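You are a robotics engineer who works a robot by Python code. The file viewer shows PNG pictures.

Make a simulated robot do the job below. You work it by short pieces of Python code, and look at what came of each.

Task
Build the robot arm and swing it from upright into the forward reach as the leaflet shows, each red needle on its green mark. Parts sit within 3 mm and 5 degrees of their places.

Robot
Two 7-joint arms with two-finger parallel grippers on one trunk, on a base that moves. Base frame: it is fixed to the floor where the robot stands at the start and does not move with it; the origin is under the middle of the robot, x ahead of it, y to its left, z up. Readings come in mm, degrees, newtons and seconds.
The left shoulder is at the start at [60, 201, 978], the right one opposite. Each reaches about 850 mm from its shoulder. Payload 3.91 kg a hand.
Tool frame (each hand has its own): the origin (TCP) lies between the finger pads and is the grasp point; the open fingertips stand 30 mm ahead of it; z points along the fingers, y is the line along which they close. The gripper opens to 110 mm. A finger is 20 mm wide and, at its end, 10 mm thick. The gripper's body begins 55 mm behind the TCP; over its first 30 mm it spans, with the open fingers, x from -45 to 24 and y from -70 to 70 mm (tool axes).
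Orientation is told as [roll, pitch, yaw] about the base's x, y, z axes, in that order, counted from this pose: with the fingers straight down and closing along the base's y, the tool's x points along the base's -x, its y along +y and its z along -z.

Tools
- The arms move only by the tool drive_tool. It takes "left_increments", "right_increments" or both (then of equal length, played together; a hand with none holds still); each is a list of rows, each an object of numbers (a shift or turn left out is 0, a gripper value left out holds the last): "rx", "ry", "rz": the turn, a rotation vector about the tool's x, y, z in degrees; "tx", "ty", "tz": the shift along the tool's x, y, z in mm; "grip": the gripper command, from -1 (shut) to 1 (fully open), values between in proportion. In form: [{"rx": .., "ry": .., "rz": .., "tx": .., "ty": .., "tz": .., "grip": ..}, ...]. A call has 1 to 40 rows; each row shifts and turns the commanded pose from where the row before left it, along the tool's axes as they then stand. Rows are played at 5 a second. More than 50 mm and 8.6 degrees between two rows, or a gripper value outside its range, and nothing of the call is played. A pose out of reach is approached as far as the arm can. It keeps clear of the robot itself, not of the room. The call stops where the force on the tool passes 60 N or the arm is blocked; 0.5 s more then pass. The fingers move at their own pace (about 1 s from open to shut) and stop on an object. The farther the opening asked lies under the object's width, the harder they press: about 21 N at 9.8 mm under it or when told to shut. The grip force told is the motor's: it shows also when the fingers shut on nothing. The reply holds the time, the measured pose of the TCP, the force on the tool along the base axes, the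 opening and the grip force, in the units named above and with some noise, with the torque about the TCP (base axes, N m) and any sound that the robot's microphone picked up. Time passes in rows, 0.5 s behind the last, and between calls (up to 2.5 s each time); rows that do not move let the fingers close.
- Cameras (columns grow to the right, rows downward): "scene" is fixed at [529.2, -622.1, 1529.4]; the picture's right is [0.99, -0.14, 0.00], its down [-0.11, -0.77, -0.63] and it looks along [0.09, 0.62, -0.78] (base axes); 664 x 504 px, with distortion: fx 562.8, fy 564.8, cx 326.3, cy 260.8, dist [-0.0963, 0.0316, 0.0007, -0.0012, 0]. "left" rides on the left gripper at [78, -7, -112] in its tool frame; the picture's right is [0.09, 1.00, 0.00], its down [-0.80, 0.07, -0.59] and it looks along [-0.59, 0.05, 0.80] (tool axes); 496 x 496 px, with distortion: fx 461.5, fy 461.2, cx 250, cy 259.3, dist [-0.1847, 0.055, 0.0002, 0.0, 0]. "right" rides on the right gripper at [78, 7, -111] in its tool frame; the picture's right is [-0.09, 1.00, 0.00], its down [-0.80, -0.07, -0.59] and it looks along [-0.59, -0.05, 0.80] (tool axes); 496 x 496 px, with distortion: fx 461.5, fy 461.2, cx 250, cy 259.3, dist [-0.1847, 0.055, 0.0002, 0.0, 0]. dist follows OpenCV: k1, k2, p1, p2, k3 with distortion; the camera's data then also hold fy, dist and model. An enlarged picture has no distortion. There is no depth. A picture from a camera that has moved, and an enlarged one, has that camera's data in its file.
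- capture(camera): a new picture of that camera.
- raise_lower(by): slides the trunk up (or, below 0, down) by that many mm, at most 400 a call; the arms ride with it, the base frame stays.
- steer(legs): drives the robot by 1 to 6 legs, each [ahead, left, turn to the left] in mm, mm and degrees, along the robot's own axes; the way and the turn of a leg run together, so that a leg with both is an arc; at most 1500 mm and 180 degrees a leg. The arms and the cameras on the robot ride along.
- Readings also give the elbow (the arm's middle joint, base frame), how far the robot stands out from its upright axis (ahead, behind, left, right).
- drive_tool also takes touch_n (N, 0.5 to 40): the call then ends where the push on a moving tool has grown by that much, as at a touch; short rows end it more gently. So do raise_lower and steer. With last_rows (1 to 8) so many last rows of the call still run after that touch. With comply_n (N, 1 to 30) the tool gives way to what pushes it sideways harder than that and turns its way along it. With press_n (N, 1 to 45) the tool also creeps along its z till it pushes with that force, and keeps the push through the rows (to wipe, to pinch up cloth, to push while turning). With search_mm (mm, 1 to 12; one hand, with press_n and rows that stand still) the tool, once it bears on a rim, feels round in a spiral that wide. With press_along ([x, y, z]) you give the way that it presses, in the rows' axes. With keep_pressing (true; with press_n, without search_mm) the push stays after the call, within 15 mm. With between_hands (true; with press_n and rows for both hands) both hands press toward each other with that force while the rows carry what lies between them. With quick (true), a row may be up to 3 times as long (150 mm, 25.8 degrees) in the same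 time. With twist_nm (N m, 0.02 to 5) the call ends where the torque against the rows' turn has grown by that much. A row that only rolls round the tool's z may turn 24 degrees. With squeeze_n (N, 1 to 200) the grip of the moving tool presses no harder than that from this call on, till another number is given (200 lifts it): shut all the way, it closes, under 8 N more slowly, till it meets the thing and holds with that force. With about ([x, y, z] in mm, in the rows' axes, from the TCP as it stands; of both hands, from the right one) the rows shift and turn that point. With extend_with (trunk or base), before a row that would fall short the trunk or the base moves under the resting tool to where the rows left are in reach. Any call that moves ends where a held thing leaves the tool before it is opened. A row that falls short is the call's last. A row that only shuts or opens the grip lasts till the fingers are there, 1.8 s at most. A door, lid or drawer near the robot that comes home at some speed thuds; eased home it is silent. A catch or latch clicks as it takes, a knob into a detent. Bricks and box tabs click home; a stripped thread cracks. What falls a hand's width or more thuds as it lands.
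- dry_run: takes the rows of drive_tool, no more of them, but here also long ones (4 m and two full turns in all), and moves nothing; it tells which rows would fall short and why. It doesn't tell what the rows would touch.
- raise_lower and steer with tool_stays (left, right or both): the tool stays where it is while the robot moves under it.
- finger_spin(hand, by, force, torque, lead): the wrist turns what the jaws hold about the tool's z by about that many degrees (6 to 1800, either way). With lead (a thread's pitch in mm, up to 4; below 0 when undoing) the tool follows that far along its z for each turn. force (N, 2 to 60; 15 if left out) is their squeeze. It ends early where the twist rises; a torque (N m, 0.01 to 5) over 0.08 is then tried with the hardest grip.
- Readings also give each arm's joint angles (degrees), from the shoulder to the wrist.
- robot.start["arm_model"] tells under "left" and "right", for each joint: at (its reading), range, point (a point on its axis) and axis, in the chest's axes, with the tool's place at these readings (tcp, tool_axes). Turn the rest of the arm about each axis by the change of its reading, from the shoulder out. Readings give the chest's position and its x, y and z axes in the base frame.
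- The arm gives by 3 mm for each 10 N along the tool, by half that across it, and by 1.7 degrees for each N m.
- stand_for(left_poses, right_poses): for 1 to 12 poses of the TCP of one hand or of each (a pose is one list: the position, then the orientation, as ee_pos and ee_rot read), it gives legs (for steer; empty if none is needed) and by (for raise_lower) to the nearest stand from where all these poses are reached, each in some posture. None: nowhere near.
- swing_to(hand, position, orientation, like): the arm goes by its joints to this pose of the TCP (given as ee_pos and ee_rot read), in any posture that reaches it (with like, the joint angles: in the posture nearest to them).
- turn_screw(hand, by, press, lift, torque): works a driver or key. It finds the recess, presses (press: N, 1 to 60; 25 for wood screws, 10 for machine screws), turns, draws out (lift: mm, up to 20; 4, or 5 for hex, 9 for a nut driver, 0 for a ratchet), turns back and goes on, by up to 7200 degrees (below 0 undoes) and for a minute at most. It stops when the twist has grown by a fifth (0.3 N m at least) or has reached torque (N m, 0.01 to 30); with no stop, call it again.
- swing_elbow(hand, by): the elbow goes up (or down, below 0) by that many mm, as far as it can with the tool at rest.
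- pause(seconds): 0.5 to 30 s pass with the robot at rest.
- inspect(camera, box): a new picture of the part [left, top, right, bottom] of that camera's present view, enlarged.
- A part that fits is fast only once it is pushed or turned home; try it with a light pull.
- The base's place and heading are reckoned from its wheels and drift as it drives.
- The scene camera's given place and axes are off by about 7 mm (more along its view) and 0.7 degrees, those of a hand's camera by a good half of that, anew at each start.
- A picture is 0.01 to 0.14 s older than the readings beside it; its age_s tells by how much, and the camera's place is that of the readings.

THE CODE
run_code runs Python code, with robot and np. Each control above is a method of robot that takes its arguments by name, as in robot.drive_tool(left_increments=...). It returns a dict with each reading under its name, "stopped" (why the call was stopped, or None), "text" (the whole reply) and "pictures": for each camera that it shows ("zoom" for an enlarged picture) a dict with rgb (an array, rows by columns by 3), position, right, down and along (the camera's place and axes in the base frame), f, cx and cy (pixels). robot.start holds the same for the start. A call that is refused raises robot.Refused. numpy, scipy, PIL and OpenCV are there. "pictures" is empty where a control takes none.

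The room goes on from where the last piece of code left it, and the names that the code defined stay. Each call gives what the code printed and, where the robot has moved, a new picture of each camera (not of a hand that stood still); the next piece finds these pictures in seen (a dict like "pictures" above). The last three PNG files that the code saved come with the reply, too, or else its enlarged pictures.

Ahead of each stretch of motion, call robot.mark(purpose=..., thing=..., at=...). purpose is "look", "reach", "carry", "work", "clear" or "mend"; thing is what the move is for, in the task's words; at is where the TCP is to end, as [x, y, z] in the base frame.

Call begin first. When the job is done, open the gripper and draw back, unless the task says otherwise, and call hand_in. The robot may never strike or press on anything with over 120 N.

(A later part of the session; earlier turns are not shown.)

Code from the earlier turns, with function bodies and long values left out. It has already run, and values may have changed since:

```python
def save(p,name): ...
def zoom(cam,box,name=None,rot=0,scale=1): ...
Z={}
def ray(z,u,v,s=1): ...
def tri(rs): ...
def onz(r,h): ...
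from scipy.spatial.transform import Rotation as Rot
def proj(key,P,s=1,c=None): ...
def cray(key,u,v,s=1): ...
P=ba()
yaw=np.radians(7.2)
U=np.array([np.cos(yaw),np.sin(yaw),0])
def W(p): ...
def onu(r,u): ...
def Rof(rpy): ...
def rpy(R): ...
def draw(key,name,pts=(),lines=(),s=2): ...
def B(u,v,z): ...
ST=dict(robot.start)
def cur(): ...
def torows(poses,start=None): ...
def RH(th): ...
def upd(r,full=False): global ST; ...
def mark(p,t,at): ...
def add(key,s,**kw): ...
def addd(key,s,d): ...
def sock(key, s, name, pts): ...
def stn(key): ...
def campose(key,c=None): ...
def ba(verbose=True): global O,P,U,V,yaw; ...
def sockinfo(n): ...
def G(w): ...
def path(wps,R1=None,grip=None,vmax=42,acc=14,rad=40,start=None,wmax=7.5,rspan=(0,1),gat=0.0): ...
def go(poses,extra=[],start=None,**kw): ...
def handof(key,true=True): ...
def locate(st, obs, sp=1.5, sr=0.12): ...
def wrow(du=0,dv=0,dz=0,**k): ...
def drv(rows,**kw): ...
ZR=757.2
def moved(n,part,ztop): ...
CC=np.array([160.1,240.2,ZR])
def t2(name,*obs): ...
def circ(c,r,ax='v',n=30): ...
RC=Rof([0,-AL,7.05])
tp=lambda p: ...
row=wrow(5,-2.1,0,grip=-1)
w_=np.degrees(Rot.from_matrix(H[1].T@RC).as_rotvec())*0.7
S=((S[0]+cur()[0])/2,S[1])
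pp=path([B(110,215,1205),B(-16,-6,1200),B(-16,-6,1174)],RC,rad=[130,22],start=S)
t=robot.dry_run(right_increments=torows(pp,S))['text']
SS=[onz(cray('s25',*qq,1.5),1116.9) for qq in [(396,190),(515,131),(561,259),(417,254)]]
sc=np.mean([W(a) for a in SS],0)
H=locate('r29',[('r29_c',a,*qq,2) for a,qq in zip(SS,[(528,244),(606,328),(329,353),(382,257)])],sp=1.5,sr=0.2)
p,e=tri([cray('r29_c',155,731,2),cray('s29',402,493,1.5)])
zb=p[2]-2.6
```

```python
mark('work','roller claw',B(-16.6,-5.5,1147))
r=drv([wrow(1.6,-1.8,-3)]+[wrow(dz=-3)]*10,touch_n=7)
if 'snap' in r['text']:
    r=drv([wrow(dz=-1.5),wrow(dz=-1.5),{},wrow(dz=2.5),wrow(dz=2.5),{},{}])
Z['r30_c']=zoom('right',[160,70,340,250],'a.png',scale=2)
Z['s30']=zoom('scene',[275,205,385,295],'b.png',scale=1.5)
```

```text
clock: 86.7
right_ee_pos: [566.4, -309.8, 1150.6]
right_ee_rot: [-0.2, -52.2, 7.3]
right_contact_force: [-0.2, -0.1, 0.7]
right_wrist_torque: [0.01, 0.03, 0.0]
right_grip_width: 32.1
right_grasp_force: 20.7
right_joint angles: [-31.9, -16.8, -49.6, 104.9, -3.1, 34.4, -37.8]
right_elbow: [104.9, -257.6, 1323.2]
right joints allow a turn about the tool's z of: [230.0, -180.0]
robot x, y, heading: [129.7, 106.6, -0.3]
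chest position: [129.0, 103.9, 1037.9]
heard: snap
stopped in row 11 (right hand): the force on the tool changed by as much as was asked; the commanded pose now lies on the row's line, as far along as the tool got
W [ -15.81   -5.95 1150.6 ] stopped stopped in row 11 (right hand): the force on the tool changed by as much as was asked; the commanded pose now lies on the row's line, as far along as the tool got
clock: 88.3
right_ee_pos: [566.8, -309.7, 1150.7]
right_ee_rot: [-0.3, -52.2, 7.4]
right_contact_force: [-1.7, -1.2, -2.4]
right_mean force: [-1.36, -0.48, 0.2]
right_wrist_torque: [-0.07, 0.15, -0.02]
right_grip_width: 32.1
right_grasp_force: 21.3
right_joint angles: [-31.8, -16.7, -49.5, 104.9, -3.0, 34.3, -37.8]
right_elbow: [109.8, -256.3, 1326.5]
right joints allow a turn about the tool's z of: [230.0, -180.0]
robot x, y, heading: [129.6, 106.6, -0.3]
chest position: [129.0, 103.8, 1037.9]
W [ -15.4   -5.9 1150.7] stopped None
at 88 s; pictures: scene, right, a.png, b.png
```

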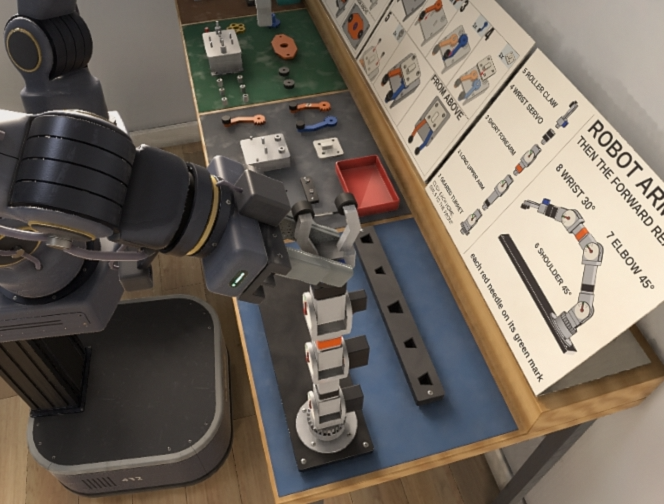

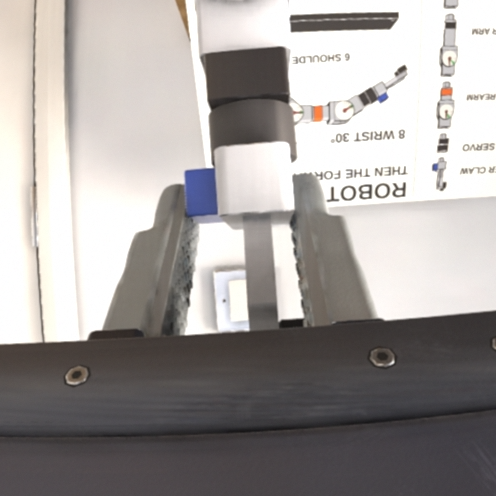

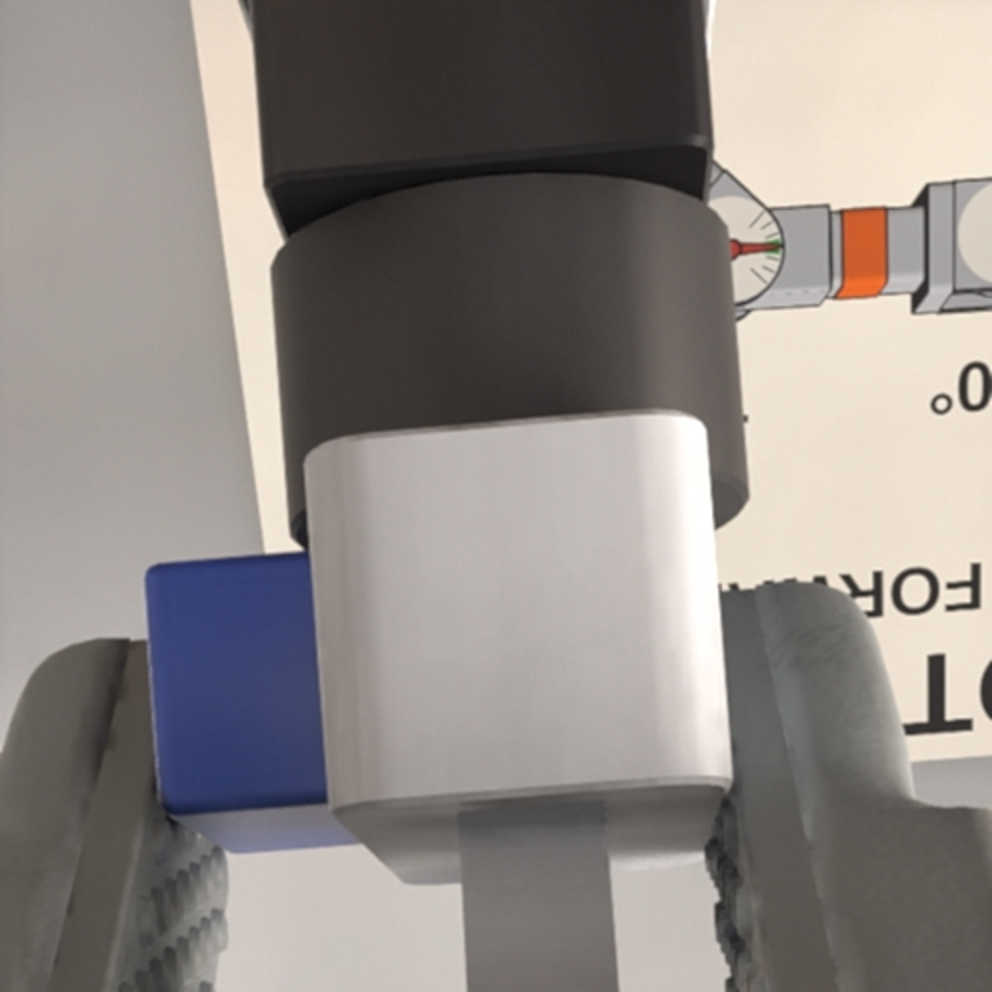

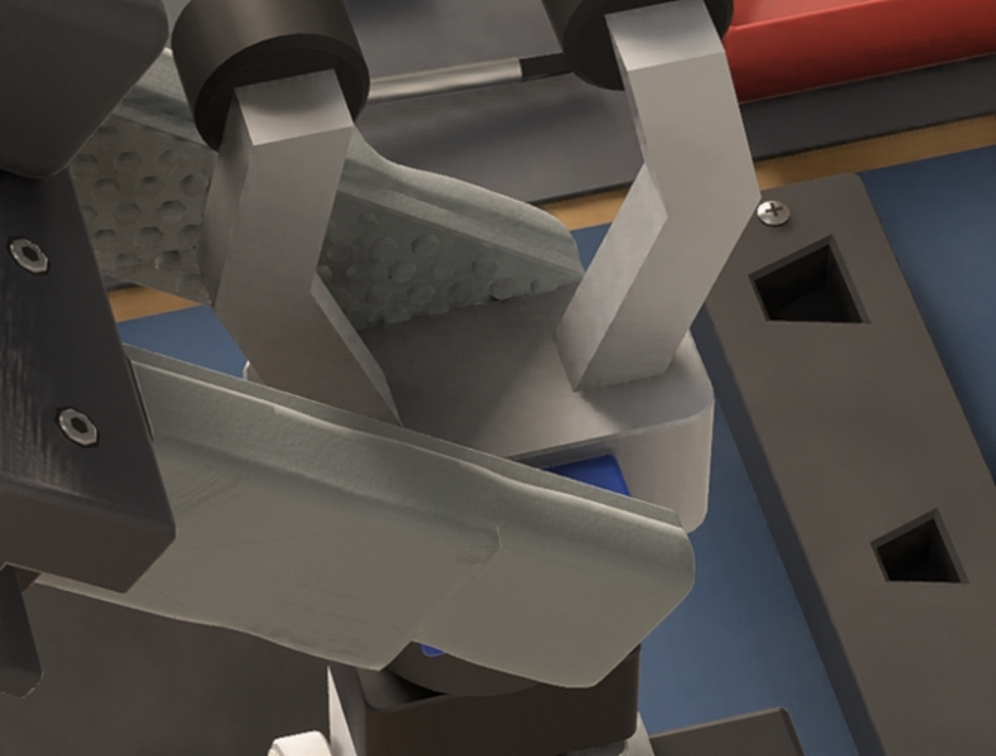

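```python
r=drv([wrow(dz=1.3),{},{}])
ZS,L1,L2=823.0,126.2,98.2
def dirv(th): return np.array([0,np.sin(np.radians(th)),np.cos(np.radians(th))])
def RH(th): return Rot.from_rotvec(-U*np.radians(th)).as_matrix()@Rof([0,-90,np.degrees(yaw)])
J1=np.array([0,0,ZS]); J2=J1+L1*dirv(45); J3=J2+L2*dirv(90); bk=np.array([-62,0,0]); gi=np.array([-10,0,0])
sw=[(J1+82*dirv(0)+bk,0)]+[(J1+82*dirv(a)+gi,a) for a in (0,22,45)]+[(J1+82*dirv(45)+bk,45),(J2+57*dirv(45)+bk,45)]+[(J2+57*dirv(a)+gi,a) for a in (45,68,90)]+[(J2+57*dirv(90)+bk,90),(J3+58*dirv(90)+bk,90)]+[(J3+58*dirv(a)+gi,a) for a in (90,120)]+[(J3+58*dirv(120)+bk*2,120)]
for dx,dy,dz in [(-200,0,0),(-200,-100,0),(-260,0,0),(-260,-100,0),(-320,0,0),(-260,0,-100),(-260,-100,-100)]:
    off=-np.array([dx,dy,dz],float)
    print((dx,dy,dz),robot.dry_run(right_increments=torows([(B(*p)+off,RH(a)) for p,a in sw]))['text'][:330])
```

```text
clock: 88.9
right_ee_pos: [567.6, -308.9, 1149.7]
right_ee_rot: [-0.3, -51.9, 7.3]
right_contact_force: [-1.7, 0.4, -6.2]
right_mean force: [-1.58, -0.34, -5.15]
right_wrist_torque: [-0.07, 0.16, -0.05]
right_grip_width: 32.1
right_grasp_force: 20.6
right_joint angles: [-31.7, -16.6, -49.4, 104.8, -3.1, 34.5, -37.7]
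right_elbow: [109.8, -256.3, 1326.5]
right joints allow a turn about the tool's z of: [230.0, -180.0]
robot x, y, heading: [129.6, 106.6, -0.3]
chest position: [129.2, 103.6, 1037.9]
W [ -14.5    -5.21 1149.7 ] stopped None
(-200, 0, 0) right hand would fall short: row 13, 14 (row 13: joint 1, 2, 7 at its end (1 is at the shoulder); short by 15.0 mm and 16.0 degrees; another posture of the arm reaches the last pose; with extend_with the robot looks for a place from which the rows are in reach)
(-200, -100, 0) right hand would fall short: row 9, 11, 12, 13, 14 (row 9: joint 1, 2 at its end (1 is at the shoulder); short by 5.0 mm and 4.0 degrees; another posture of the arm reaches the last pose; with extend_with the robot looks for a place from which the rows are in reach)
(-260, 0, 0) right hand would fall short: row 12, 13, 14 (row 12: joint 1, 2 at its end (1 is at the shoulder); short by 40.0 mm and 0.0 degrees; another posture of the arm reaches the last pose; with extend_with the robot looks for a place from which the rows are in reach)
(-260, -100, 0) right hand would fall short: row 7, 8, 9, 10, 11, 12, 13, 14 (row 7: joint 1, 2 at its end (1 is at the shoulder); short by 25.0 mm and 0.0 degrees; another posture of the arm reaches the last pose; with extend_with the robot looks for a place from which the rows are in reach)
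(-320, 0, 0) right hand would fall short: row 8, 9, 11, 12, 13, 14 (row 8: joint 1, 2 at its end (1 is at the shoulder); short by 16.0 mm and 16.0 degrees; another posture of the arm reaches the last pose; with extend_with the robot looks for a place from which the rows are in reach)
(-260, 0, -100) right hand would fall short: row 12, 13, 14 (row 12: joint 1, 7 at its end (1 is at the shoulder); short by 54.0 mm and 0.0 degrees; another posture of the arm reaches the last pose; with extend_with the robot looks for a place from which the rows are in reach)
(-260, -100, -100) right hand would fall short: row 7, 8, 9, 10, 11, 12, 13, 14 (row 7: joint 1, 2 at its end (1 is at the shoulder); short by 35.0 mm and 0.0 degrees; another posture of the arm reaches the last pose; with extend_with the robot looks for a place from which the rows are in reach)
at 89 s; pictures: scene
```

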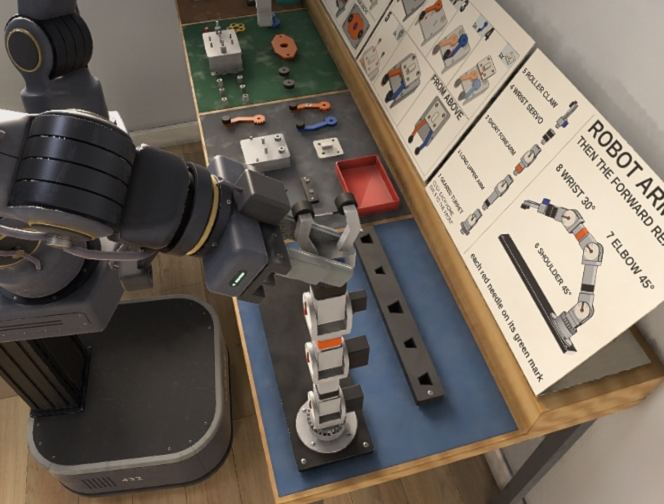

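```python
import re
for dx in (-140,-190,-240,-290):
  for dy in (40,100,160):
    for dz in (-120,0):
        off=-np.array([dx,dy,dz],float)
        print((dx,dy,dz),robot.dry_run(right_increments=torows([(B(*p)+off,RH(a)) for p,a in sw]))['text'].replace('right hand would fall short: ','').replace('(1 is at the shoulder)','')[:110])
```

```text
(-140, 40, -120) every row is in reach
(-140, 40, 0) row 14 (row 14: joint 3, 7 at its end ; short by 21.0 mm and 0.0 degrees; another posture of the arm reaches t
(-140, 100, -120) every row is in reach
(-140, 100, 0) row 4, 5, 6, 8, 9, 10, 11, 12, 13, 14 (row 4: joint 5, 7 at its end ; short by 6.0 mm and 4.0 degrees; another
(-140, 160, -120) every row is in reach
(-140, 160, 0) row 8, 9, 10, 11, 12, 13, 14 (row 8: joint 5, 7 at its end ; short by 20.0 mm and 18.0 degrees; another postur
(-190, 40, -120) row 13 (row 13: joint 1, 7 at its end ; short by 5.0 mm and 5.0 degrees; another posture of the arm reaches th
(-190, 40, 0) every row is in reach
(-190, 100, -120) every row is in reach
(-190, 100, 0) row 4, 5, 6, 8, 9, 10, 11, 12, 13, 14 (row 4: joint 5, 7 at its end ; short by 5.0 mm and 3.0 degrees; another
(-190, 160, -120) every row is in reach
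(-190, 160, 0) every row is in reach
(-240, 40, -120) row 13, 14 (row 13: joint 1, 7 at its end ; short by 21.0 mm and 22.0 degrees; another posture of the arm reac
(-240, 40, 0) row 13 (row 13: joint 1, 7 at its end ; short by 6.0 mm and 7.0 degrees; another posture of the arm reaches th
(-240, 100, -120) every row is in reach
(-240, 100, 0) row 4, 5, 6, 8, 9, 10, 11, 12, 13, 14 (row 4: joint 5, 7 at its end ; short by 4.0 mm and 2.0 degrees; another
(-240, 160, -120) every row is in reach
(-240, 160, 0) every row is in reach
(-290, 40, -120) row 12, 13, 14 (row 12: joint 1, 7 at its end ; short by 34.0 mm and 0.0 degrees; another posture of the arm r
(-290, 40, 0) row 12, 13, 14 (row 12: joint 1, 2 at its end ; short by 19.0 mm and 0.0 degrees; another posture of the arm r
(-290, 100, -120) every row is in reach
(-290, 100, 0) every row is in reach
(-290, 160, -120) every row is in reach
(-290, 160, 0) every row is in reach
at 89 s; pictures: scene
```

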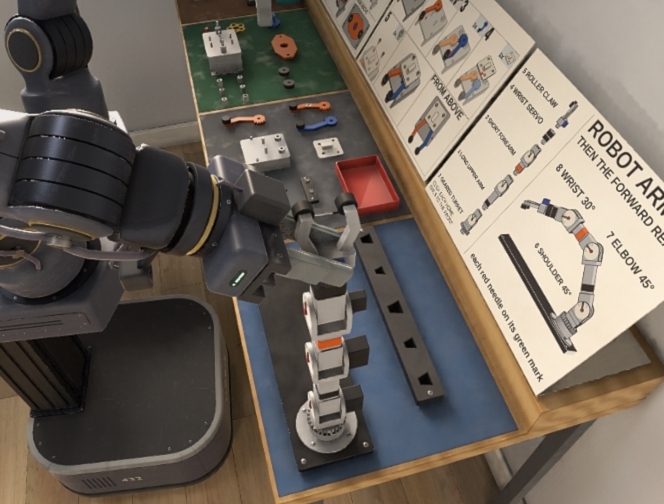

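```python
dx,dy,dz=-170,110,-120; off=-np.array([dx,dy,dz],float); T,Rr=cur()
t=robot.dry_run(right_increments=torows([(T-60*U,Rr)]+[(B(*p)+off,RH(a)) for p,a in sw]))['text']; print(t)
if 'every' in t:
    mark('clear','roller claw',T-60*U)
    r=drv([wrow(dz=-1.7,grip=G(60)),{},{},wrow(-8),wrow(-20),wrow(-22),wrow(-10)])
    Z['r31']=zoom('right',[130,20,370,260],'a.png',scale=1.5)
    mark('reach','long upper arm',B(-10,0,905))
    r=upd(robot.steer(legs=[[dx,dy,0]]))
    r=upd(robot.raise_lower(by=dz),True); print(W(cur()[0]))
    print(robot.dry_run(right_increments=torows([(B(*p),RH(a)) for p,a in sw]))['text'])
    Z['s32']=zoom('scene',[250,170,410,460],'b.png',scale=2)
```

```text
every row is in reach
clock: 90.7
right_ee_pos: [508.0, -318.3, 1151.4]
right_ee_rot: [-0.5, -52.4, 7.4]
right_contact_force: [0.5, -1.0, -1.4]
right_wrist_torque: [-0.05, 0.01, 0.01]
right_grip_width: 59.9
right_grasp_force: 0.1
right_joint angles: [-22.9, -27.3, -41.3, 110.2, -9.2, 38.7, -36.4]
right_elbow: [42.5, -257.6, 1298.6]
right joints allow a turn about the tool's z of: [250.0, -180.0]
robot x, y, heading: [129.6, 106.6, -0.3]
chest position: [128.8, 104.0, 1038.0]
W [ -74.81   -7.22 1151.4 ] stopped None
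clock: 92.6
right_ee_pos: [342.9, -212.3, 1148.3]
right_ee_rot: [-0.5, -52.4, 6.9]
right_contact_force: [0.1, 0.8, 0.8]
right_wrist_torque: [0.02, 0.03, -0.02]
right_grip_width: 59.9
right_grasp_force: 0.1
right_joint angles: [-22.9, -27.4, -41.3, 110.3, -9.2, 38.7, -36.4]
right_elbow: [-120.6, -145.9, 1298.8]
robot x, y, heading: [-36.4, 211.4, -0.5]
chest position: [-31.6, 213.1, 1037.5]
clock: 94.7
left_ee_pos: [396.2, 337.6, 1018.3]
left_ee_rot: [0.0, 0.0, -0.5]
left_contact_force: [1.1, 0.0, 1.1]
left_wrist_torque: [0.04, -0.01, 0.02]
left_grip_width: 109.9
left_grasp_force: 0.2
left_joint angles: [-26.6, 17.1, -1.8, 84.4, -17.6, 87.4, 27.0]
left_elbow: [117.8, 481.7, 1233.7]
right_ee_pos: [342.1, -212.7, 1030.5]
right_ee_rot: [-0.5, -52.4, 6.9]
right_contact_force: [0.0, 0.2, -0.3]
right_wrist_torque: [0.01, 0.01, -0.02]
right_grip_width: 59.9
right_grasp_force: 0.1
right_joint angles: [-23.0, -27.4, -41.3, 110.1, -9.3, 38.8, -36.3]
right_elbow: [-120.6, -145.4, 1183.7]
trunk travel left (down, up): [-362.0, 228.0]
robot x, y, heading: [-36.2, 211.4, -0.5]
stands out: [477.0, 287.0, 342.0, 496.0]
chest position: [-31.4, 212.1, 917.8]
chest axes: [[1.0, -0.0095, -0.0009], [0.0095, 1.0, 0.0007], [0.0009, -0.0007, 1.0]]
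[-226.49  117.94 1030.5 ]
every row is in reach
at 95 s; pictures: scene, right, left, a.png, b.png
```

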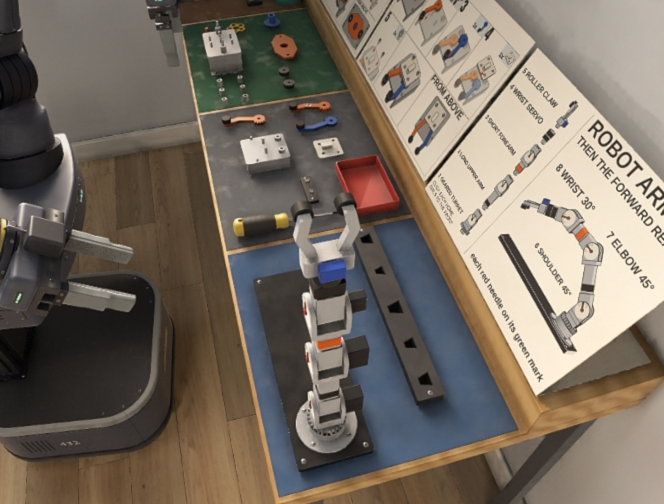

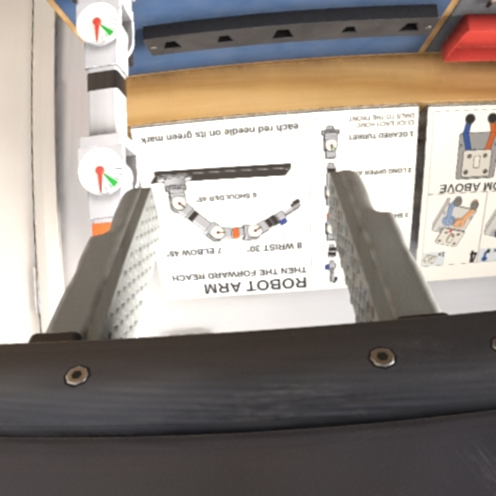

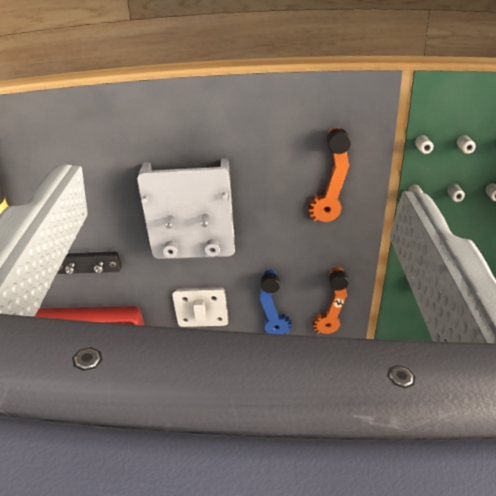

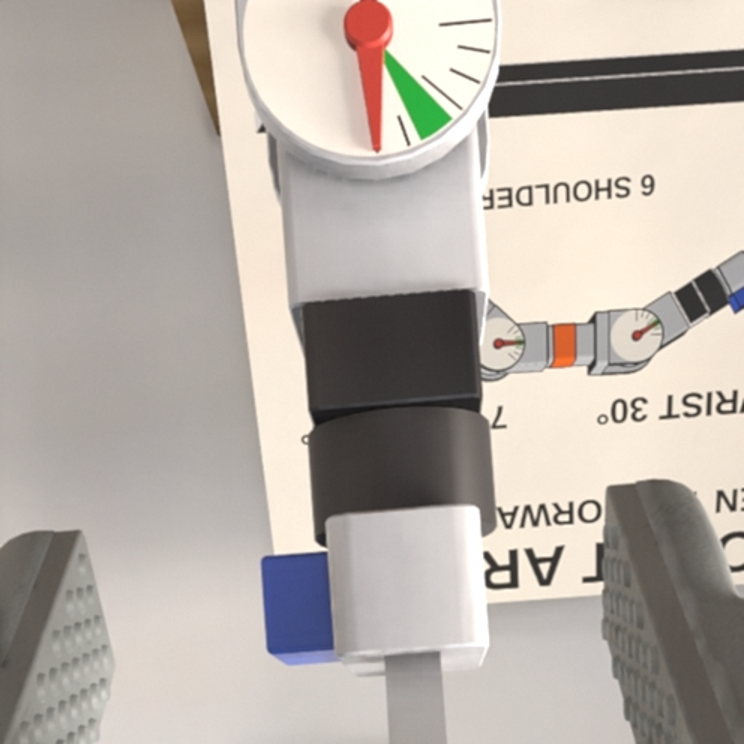

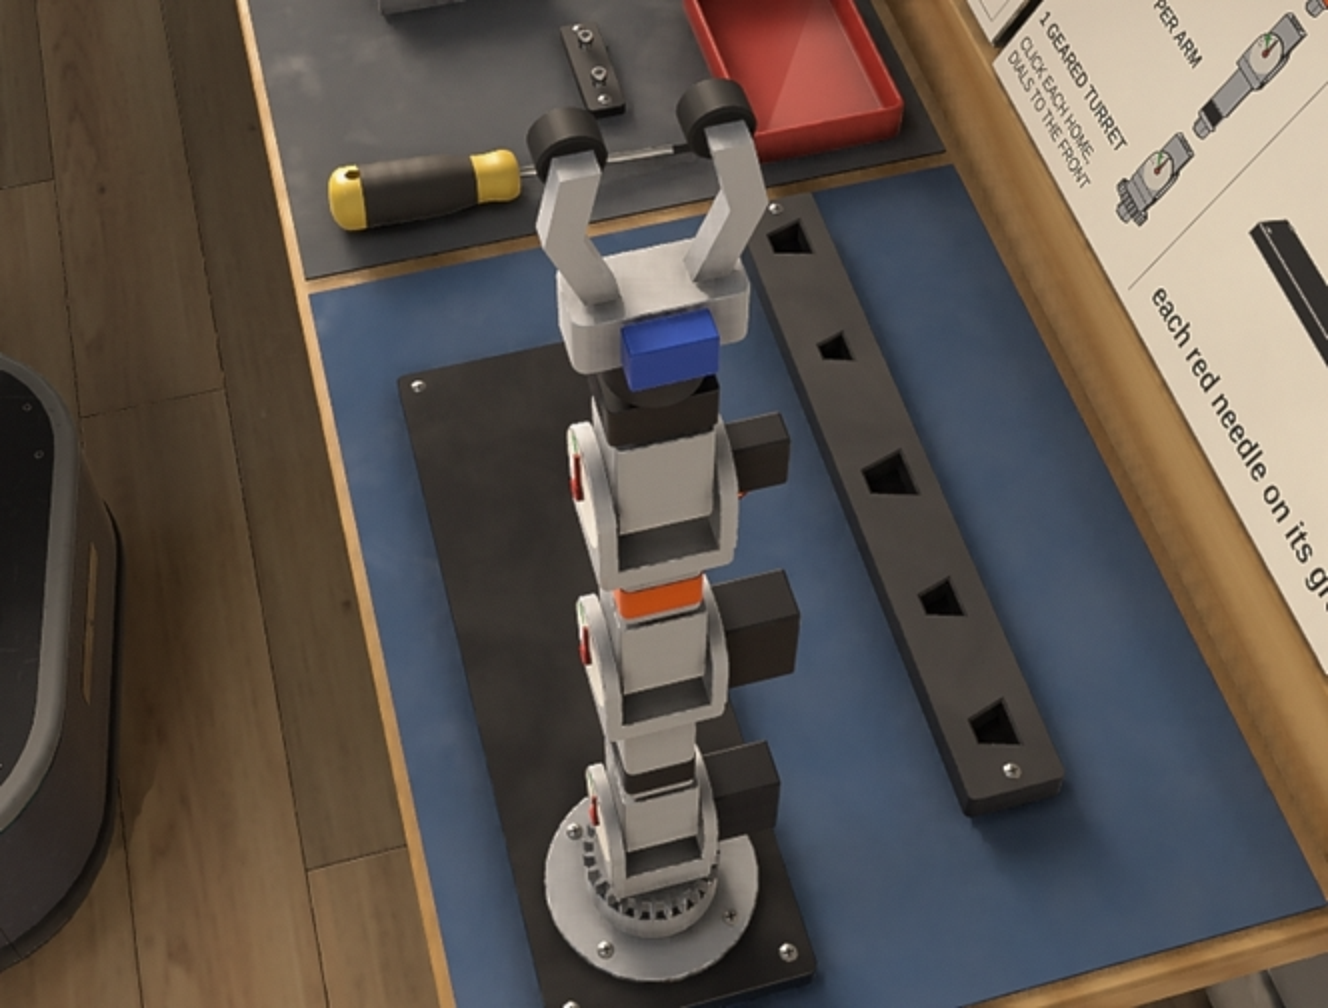

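```python
Z['r32_l']=zoom('right',[125,60,425,360],'a.png',scale=2.2,rot=180)
Z['r32_a']=zoom('right',[20,0,220,200],'b.png',scale=2)
Z['r32_b']=zoom('right',[370,0,470,100],'c.png',scale=1)
```

```text
at 95 s; pictures: a.png, b.png, c.png
```

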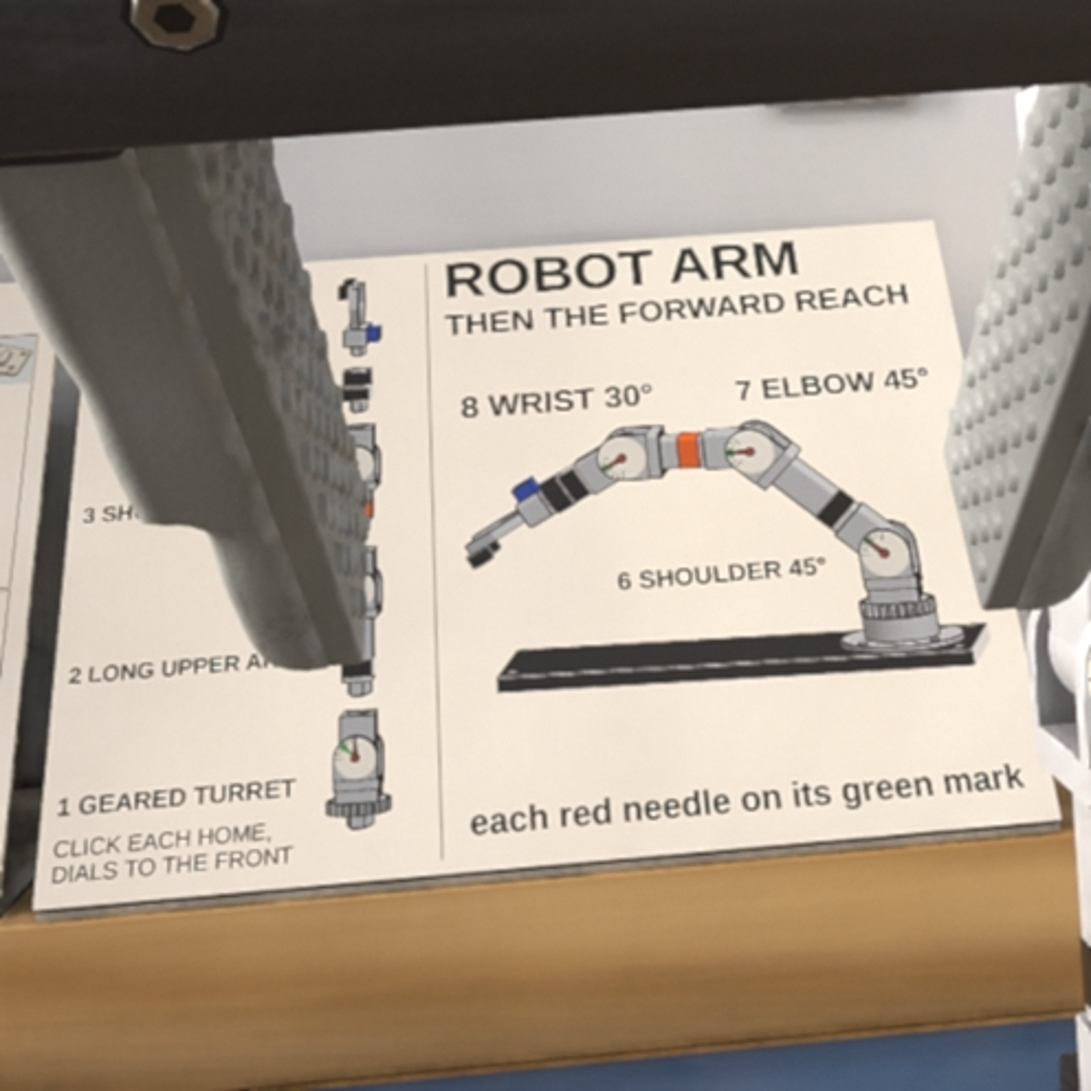

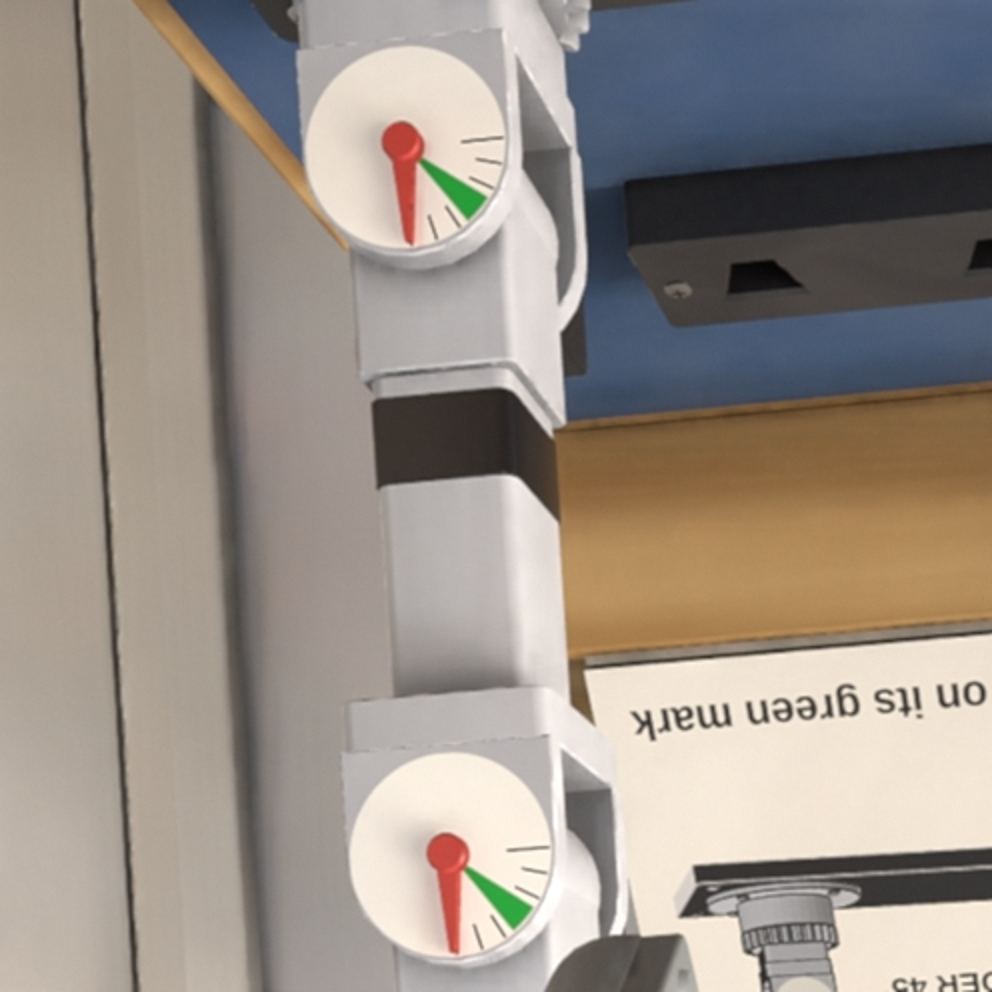

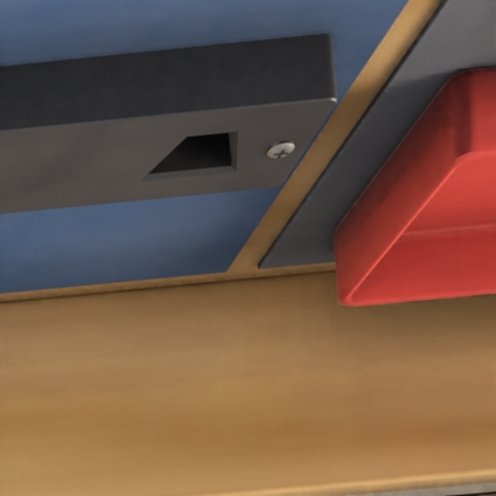

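```python
HUB1=B(-23.7,0,822.8); HUB2=B(-23.9,0,949.0)
H=locate('r32',[('r32_a',HUB1,400,139,2),('r32_a',HUB2,444,851,2),('r32_a',P['rk-'],679,293,2),('r32_b',P['rk+'],281,153,1)],sp=3,sr=0.4)
H0=handof('r32_a',False); print(W(H0[0]),rpy(H0[1]),'world rot err',np.degrees(Rot.from_matrix(H[1]@H0[1].T).as_rotvec()))
pp=path([B(-105,0,907),B(-58,0,905)],RH(0),G(52),rad=45,start=H,rspan=(0,.9))
t=robot.dry_run(right_increments=torows(pp+[(B(*p),RH(a)) for p,a in sw[1:]],H))['text']; print(t)
if 'every' in t:
    r=go(pp,start=H)
    Z['r33']=zoom('right',[60,0,430,370],'a.png',scale=2)
    H0=handof('r33',False); print(W(H0[0]),np.degrees(Rot.from_matrix(RH(0).T@H0[1]).as_rotvec()))
```

```text
located [-229.9   121.9  1028.33] [ -0.53 -52.7    6.97] cost 6.3 [ 2.98 -2.68 -4.45 -0.4   0.06 -0.19]
[-225.65  118.42 1029.75] [ -0.19 -52.31   6.66] world rot err [-0.16 -0.41  0.04]
every row is in reach
clock: 97.0
right_ee_pos: [527.9, -312.1, 905.1]
right_ee_rot: [-6.1, -89.6, 13.1]
right_contact_force: [-0.6, 0.3, 0.1]
right_wrist_torque: [-0.02, 0.01, 0.04]
right_grip_width: 51.9
right_grasp_force: 0.0
right_joint angles: [-87.9, -73.6, -87.2, 90.6, -18.5, 9.4, -75.1]
right_elbow: [9.8, -324.6, 899.4]
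right joints allow a turn about the tool's z of: [320.0, -130.0]
robot x, y, heading: [-36.2, 211.4, -0.5]
chest position: [-30.9, 211.6, 917.7]
W [-54.3   -3.51 905.1 ] aim [-58.   0. 905.]
[-55.9   -4.34 904.3 ] [-0.06  0.47 -0.01]
at 97 s; pictures: scene, right, a.png
```

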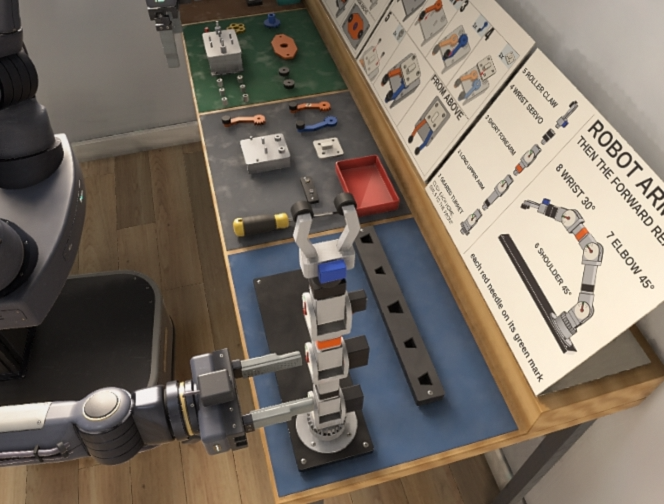

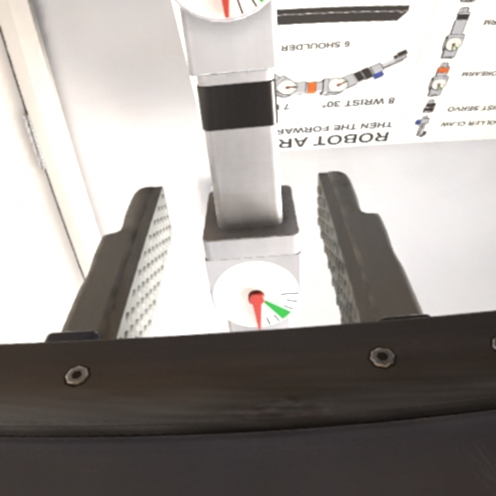

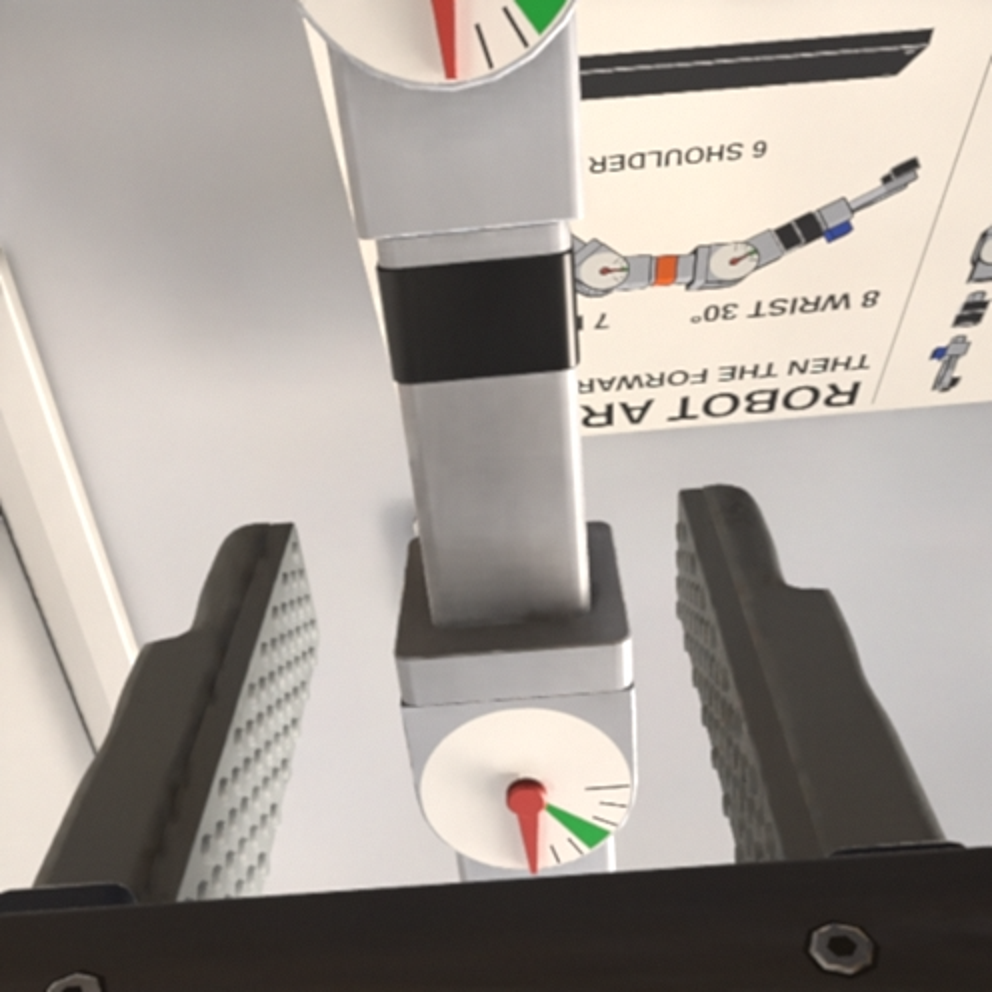

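```python
def orient(R,th): return np.degrees(Rot.from_matrix(RH(th).T@R).as_rotvec())
ob=[('r33',HUB2,526,803,2),('r33',B(-21.3,-18.8,930),400,707,2),('r33',B(-21.3,18.8,930),634,688,2),('r33',B(-14.5,-15.2,859),360,239,2),('r33',B(-14.5,15.2,859),581,218,2)]
H=locate('r33',ob,sp=3,sr=0.25); print(orient(H[1],0))
print('bridge bottom',W(onu(cray('r33',515,649,2),-21.3)),'needle tip',W(onu(cray('r33',450,79,2),-23)))
Z['s33']=zoom('scene',[225,330,375,445]); tp=lambda p:H[0]+H[1]@np.array(p,float); w=26
draw('s33','b.png',lines=[[tp([10,s*w,-30]),tp([10,s*w,30]),tp([-10,s*w,30]),tp([-10,s*w,-30])] for s in (1,-1)],s=1.5)
```

```text
located [-58.98  -1.23 901.51] [  0.6  -88.8    6.61] cost 42.0 [ 2.82  1.1  -4.23  0.74  0.01  0.03]
[-0.16  1.2   0.01]
bridge bottom [-21.3    0.59 920.31] needle tip [-23.    -0.14 840.68]
at 97 s; pictures: b.png
```

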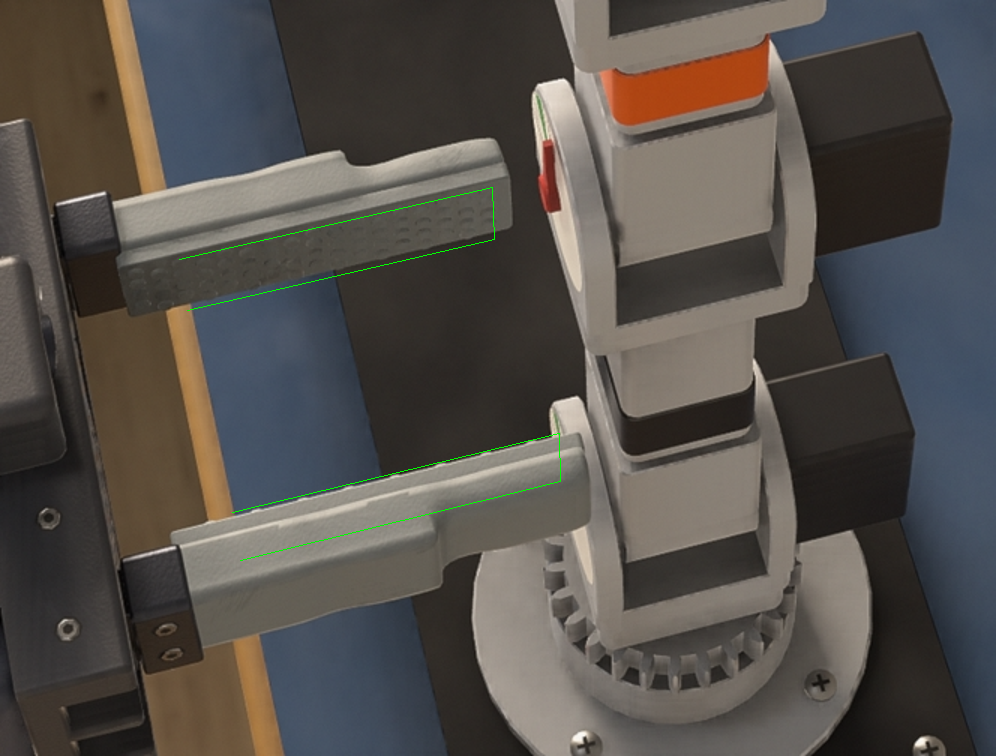

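```python
S=(B(-56.3,-1.2,904.3),H0[1])
r=go(path([B(-12,0.2,903)],RH(0),acc=8,start=S))
Z['r34']=zoom('right',[60,0,430,370],'a.png',scale=2)
H0=handof('r34',False); print(W(H0[0]),orient(H0[1],0))
```

```text
clock: 98.3
right_ee_pos: [568.4, -301.8, 904.1]
right_ee_rot: [-118.4, -89.9, 125.6]
right_contact_force: [0.2, 0.0, 0.3]
right_wrist_torque: [-0.01, -0.01, -0.07]
right_grip_width: 51.9
right_grasp_force: 0.1
right_joint angles: [-95.4, -74.4, -89.3, 85.3, -19.4, 7.7, -75.2]
right_elbow: [52.0, -323.0, 893.9]
right joints allow a turn about the tool's z of: [320.0, -130.0]
robot x, y, heading: [-36.2, 211.4, -0.5]
chest position: [-32.0, 212.3, 918.2]
W [-12.84   1.74 904.1 ] aim [-12.    0.2 903. ]
[-11.07   1.75 901.22] [-0.14 -0.01 -0.06]
at 98 s; pictures: scene, right, a.png
```

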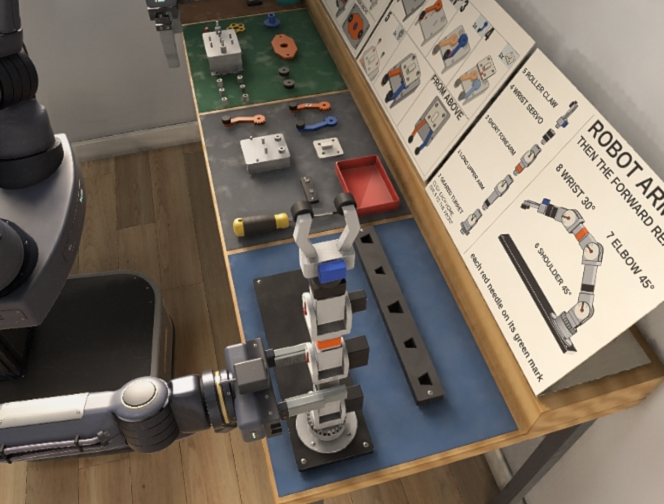

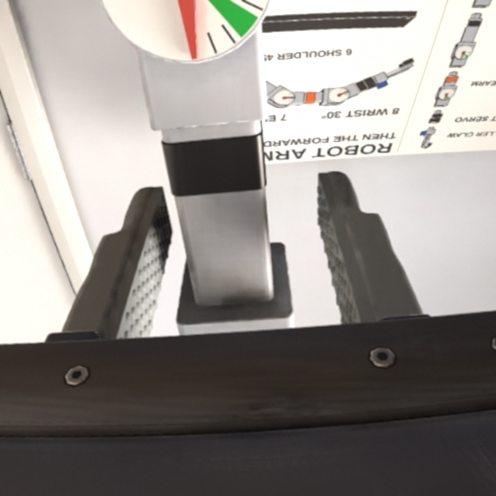

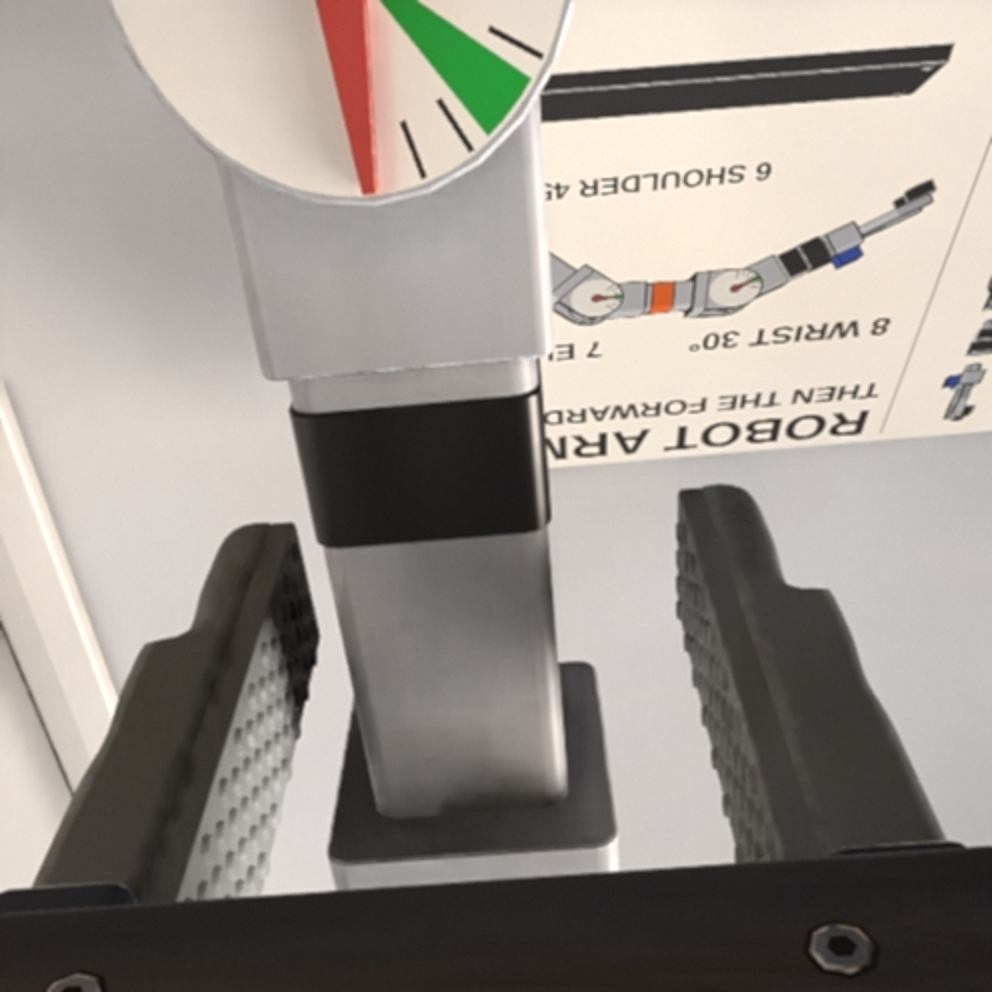

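```python
ob=[('r34',B(-23,0,840.7),367,195,2),('r34',B(-14.5,-15.2,859),266,380,2),('r34',B(-14.5,15.2,859),552,355,2),('r34',B(-20,-18.8,921),329,852,2),('r34',B(-20,18.8,921),618,833,2)]
H=locate('r34',ob,sp=3,sr=0.15); print(orient(H[1],0))
dv=-W(H[0])[1]
r=drv([wrow(0,np.clip(dv,-6,6)+0.2),dict(grip=-1),{},{},{},{}])
Z['r35']=zoom('right',[60,0,430,370],'a.png',scale=2)
H0=handof('r35',False); print(W(H0[0]),orient(H0[1],0))
```

```text
located [-17.62   4.69 897.85] [ 72.16 -89.89 -65.06] cost 17.9 [ 3.06  1.08 -7.41  0.04 -0.17  0.08]
[-0.05  0.03  0.11]
clock: 100.2
right_ee_pos: [569.6, -305.9, 903.5]
right_ee_rot: [70.5, -90.0, -63.3]
right_contact_force: [0.2, 2.0, 1.4]
right_mean force: [-0.44, 1.71, 0.89]
right_wrist_torque: [0.0, -0.02, 0.0]
right_grip_width: 25.7
right_grasp_force: 21.3
right_joint angles: [-95.5, -74.5, -89.2, 84.2, -19.4, 8.5, -75.2]
right_elbow: [52.9, -325.9, 890.9]
right joints allow a turn about the tool's z of: [320.0, -130.0]
robot x, y, heading: [-36.2, 211.4, -0.5]
chest position: [-32.1, 212.5, 918.2]
W [-12.15  -2.48 903.5 ] stopped None
[-12.13  -2.88 903.34] [-0.04 -0.03  0.11]
at 100 s; pictures: scene, right, a.png
```

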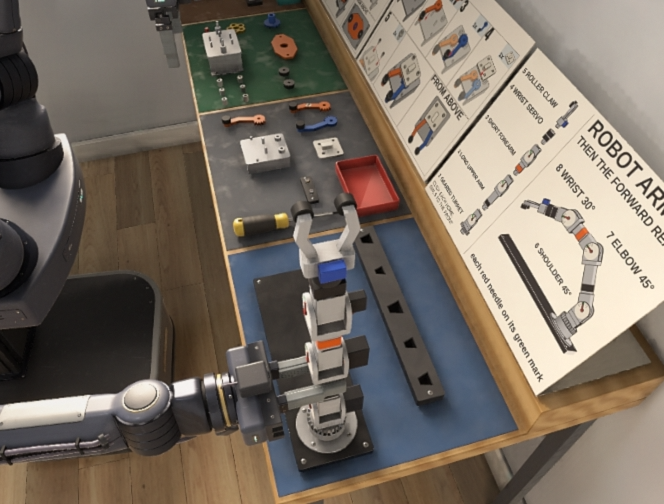

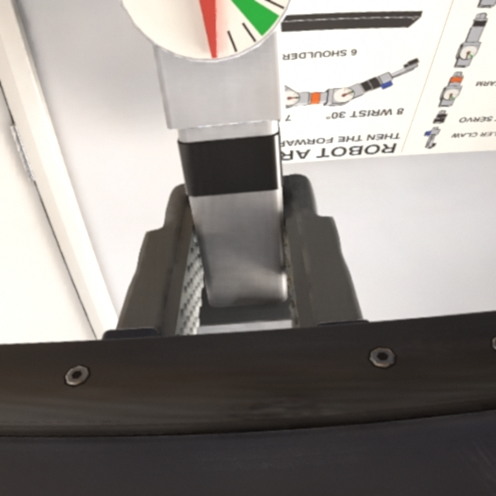

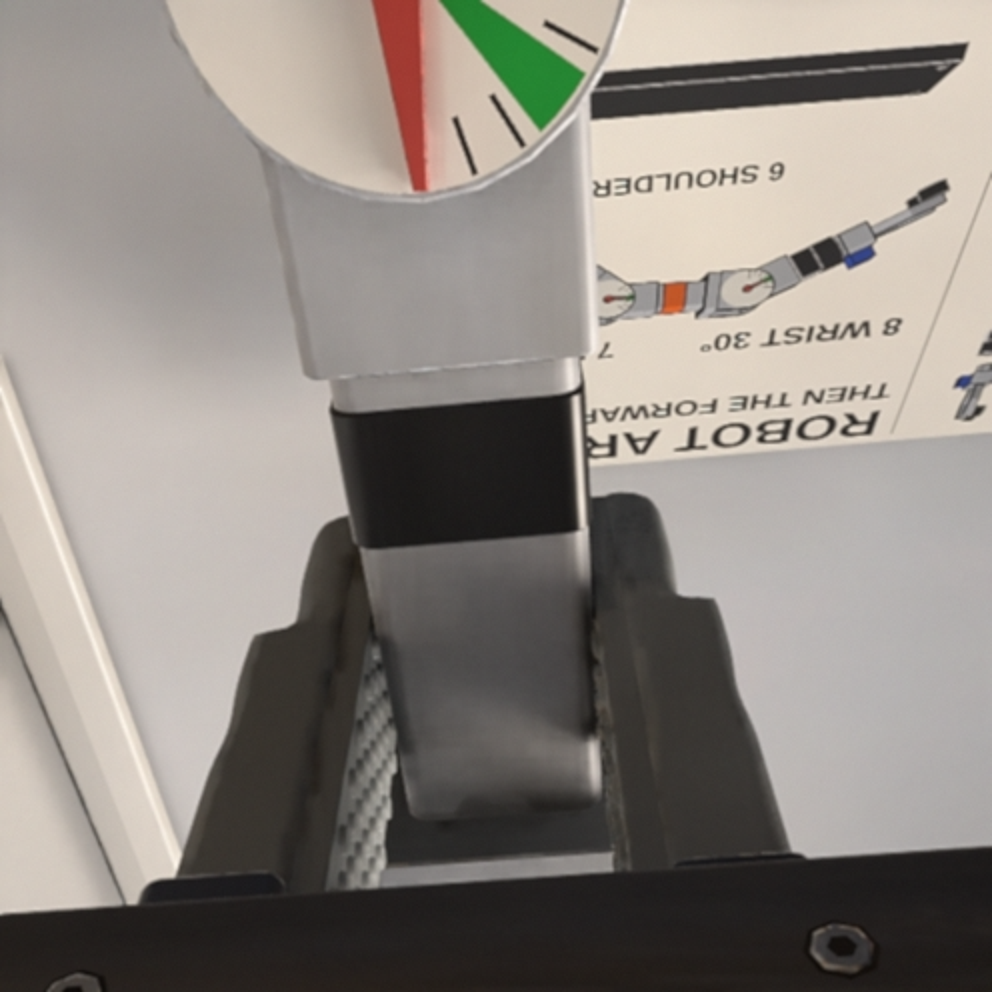

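```python
def arc(r,steps):
    return [dict(tx=float(r*(1-np.cos(np.radians(a)))),ty=float(r*np.sin(np.radians(a))),rz=float(-a)) for a in steps]
mark('work','shoulder',B(*(J1+80*dirv(45)+[-12,0,0])))
r=drv(arc(78.8,[1.5,2.5]+[3.1]*12+[2.3,1.5])+[{},{}],touch_n=35)
Z['r36']=zoom('right',[100,0,340,240],'a.png',scale=2)
H0=handof('r36',False); print(W(H0[0]),orient(H0[1],45))
```

```text
clock: 104.0
right_ee_pos: [564.5, -254.4, 882.7]
right_ee_rot: [-90.3, -45.5, 97.0]
right_contact_force: [0.2, -1.5, 5.4]
right_mean force: [0.3, -2.64, 6.02]
right_wrist_torque: [0.36, -0.07, -0.11]
right_grip_width: 26.0
right_grasp_force: 20.9
right_joint angles: [-95.1, -75.0, -93.3, 94.2, -42.3, -2.5, -97.3]
right_elbow: [51.5, -325.9, 885.9]
right joints allow a turn about the tool's z of: [360.0, -130.0]
robot x, y, heading: [-36.2, 211.4, -0.5]
chest position: [-32.4, 212.5, 918.1]
W [-10.89  49.26 882.7 ] stopped None
[-10.65  48.27 881.01] [0.42 0.16 0.67]
at 104 s; pictures: scene, right, a.png
```

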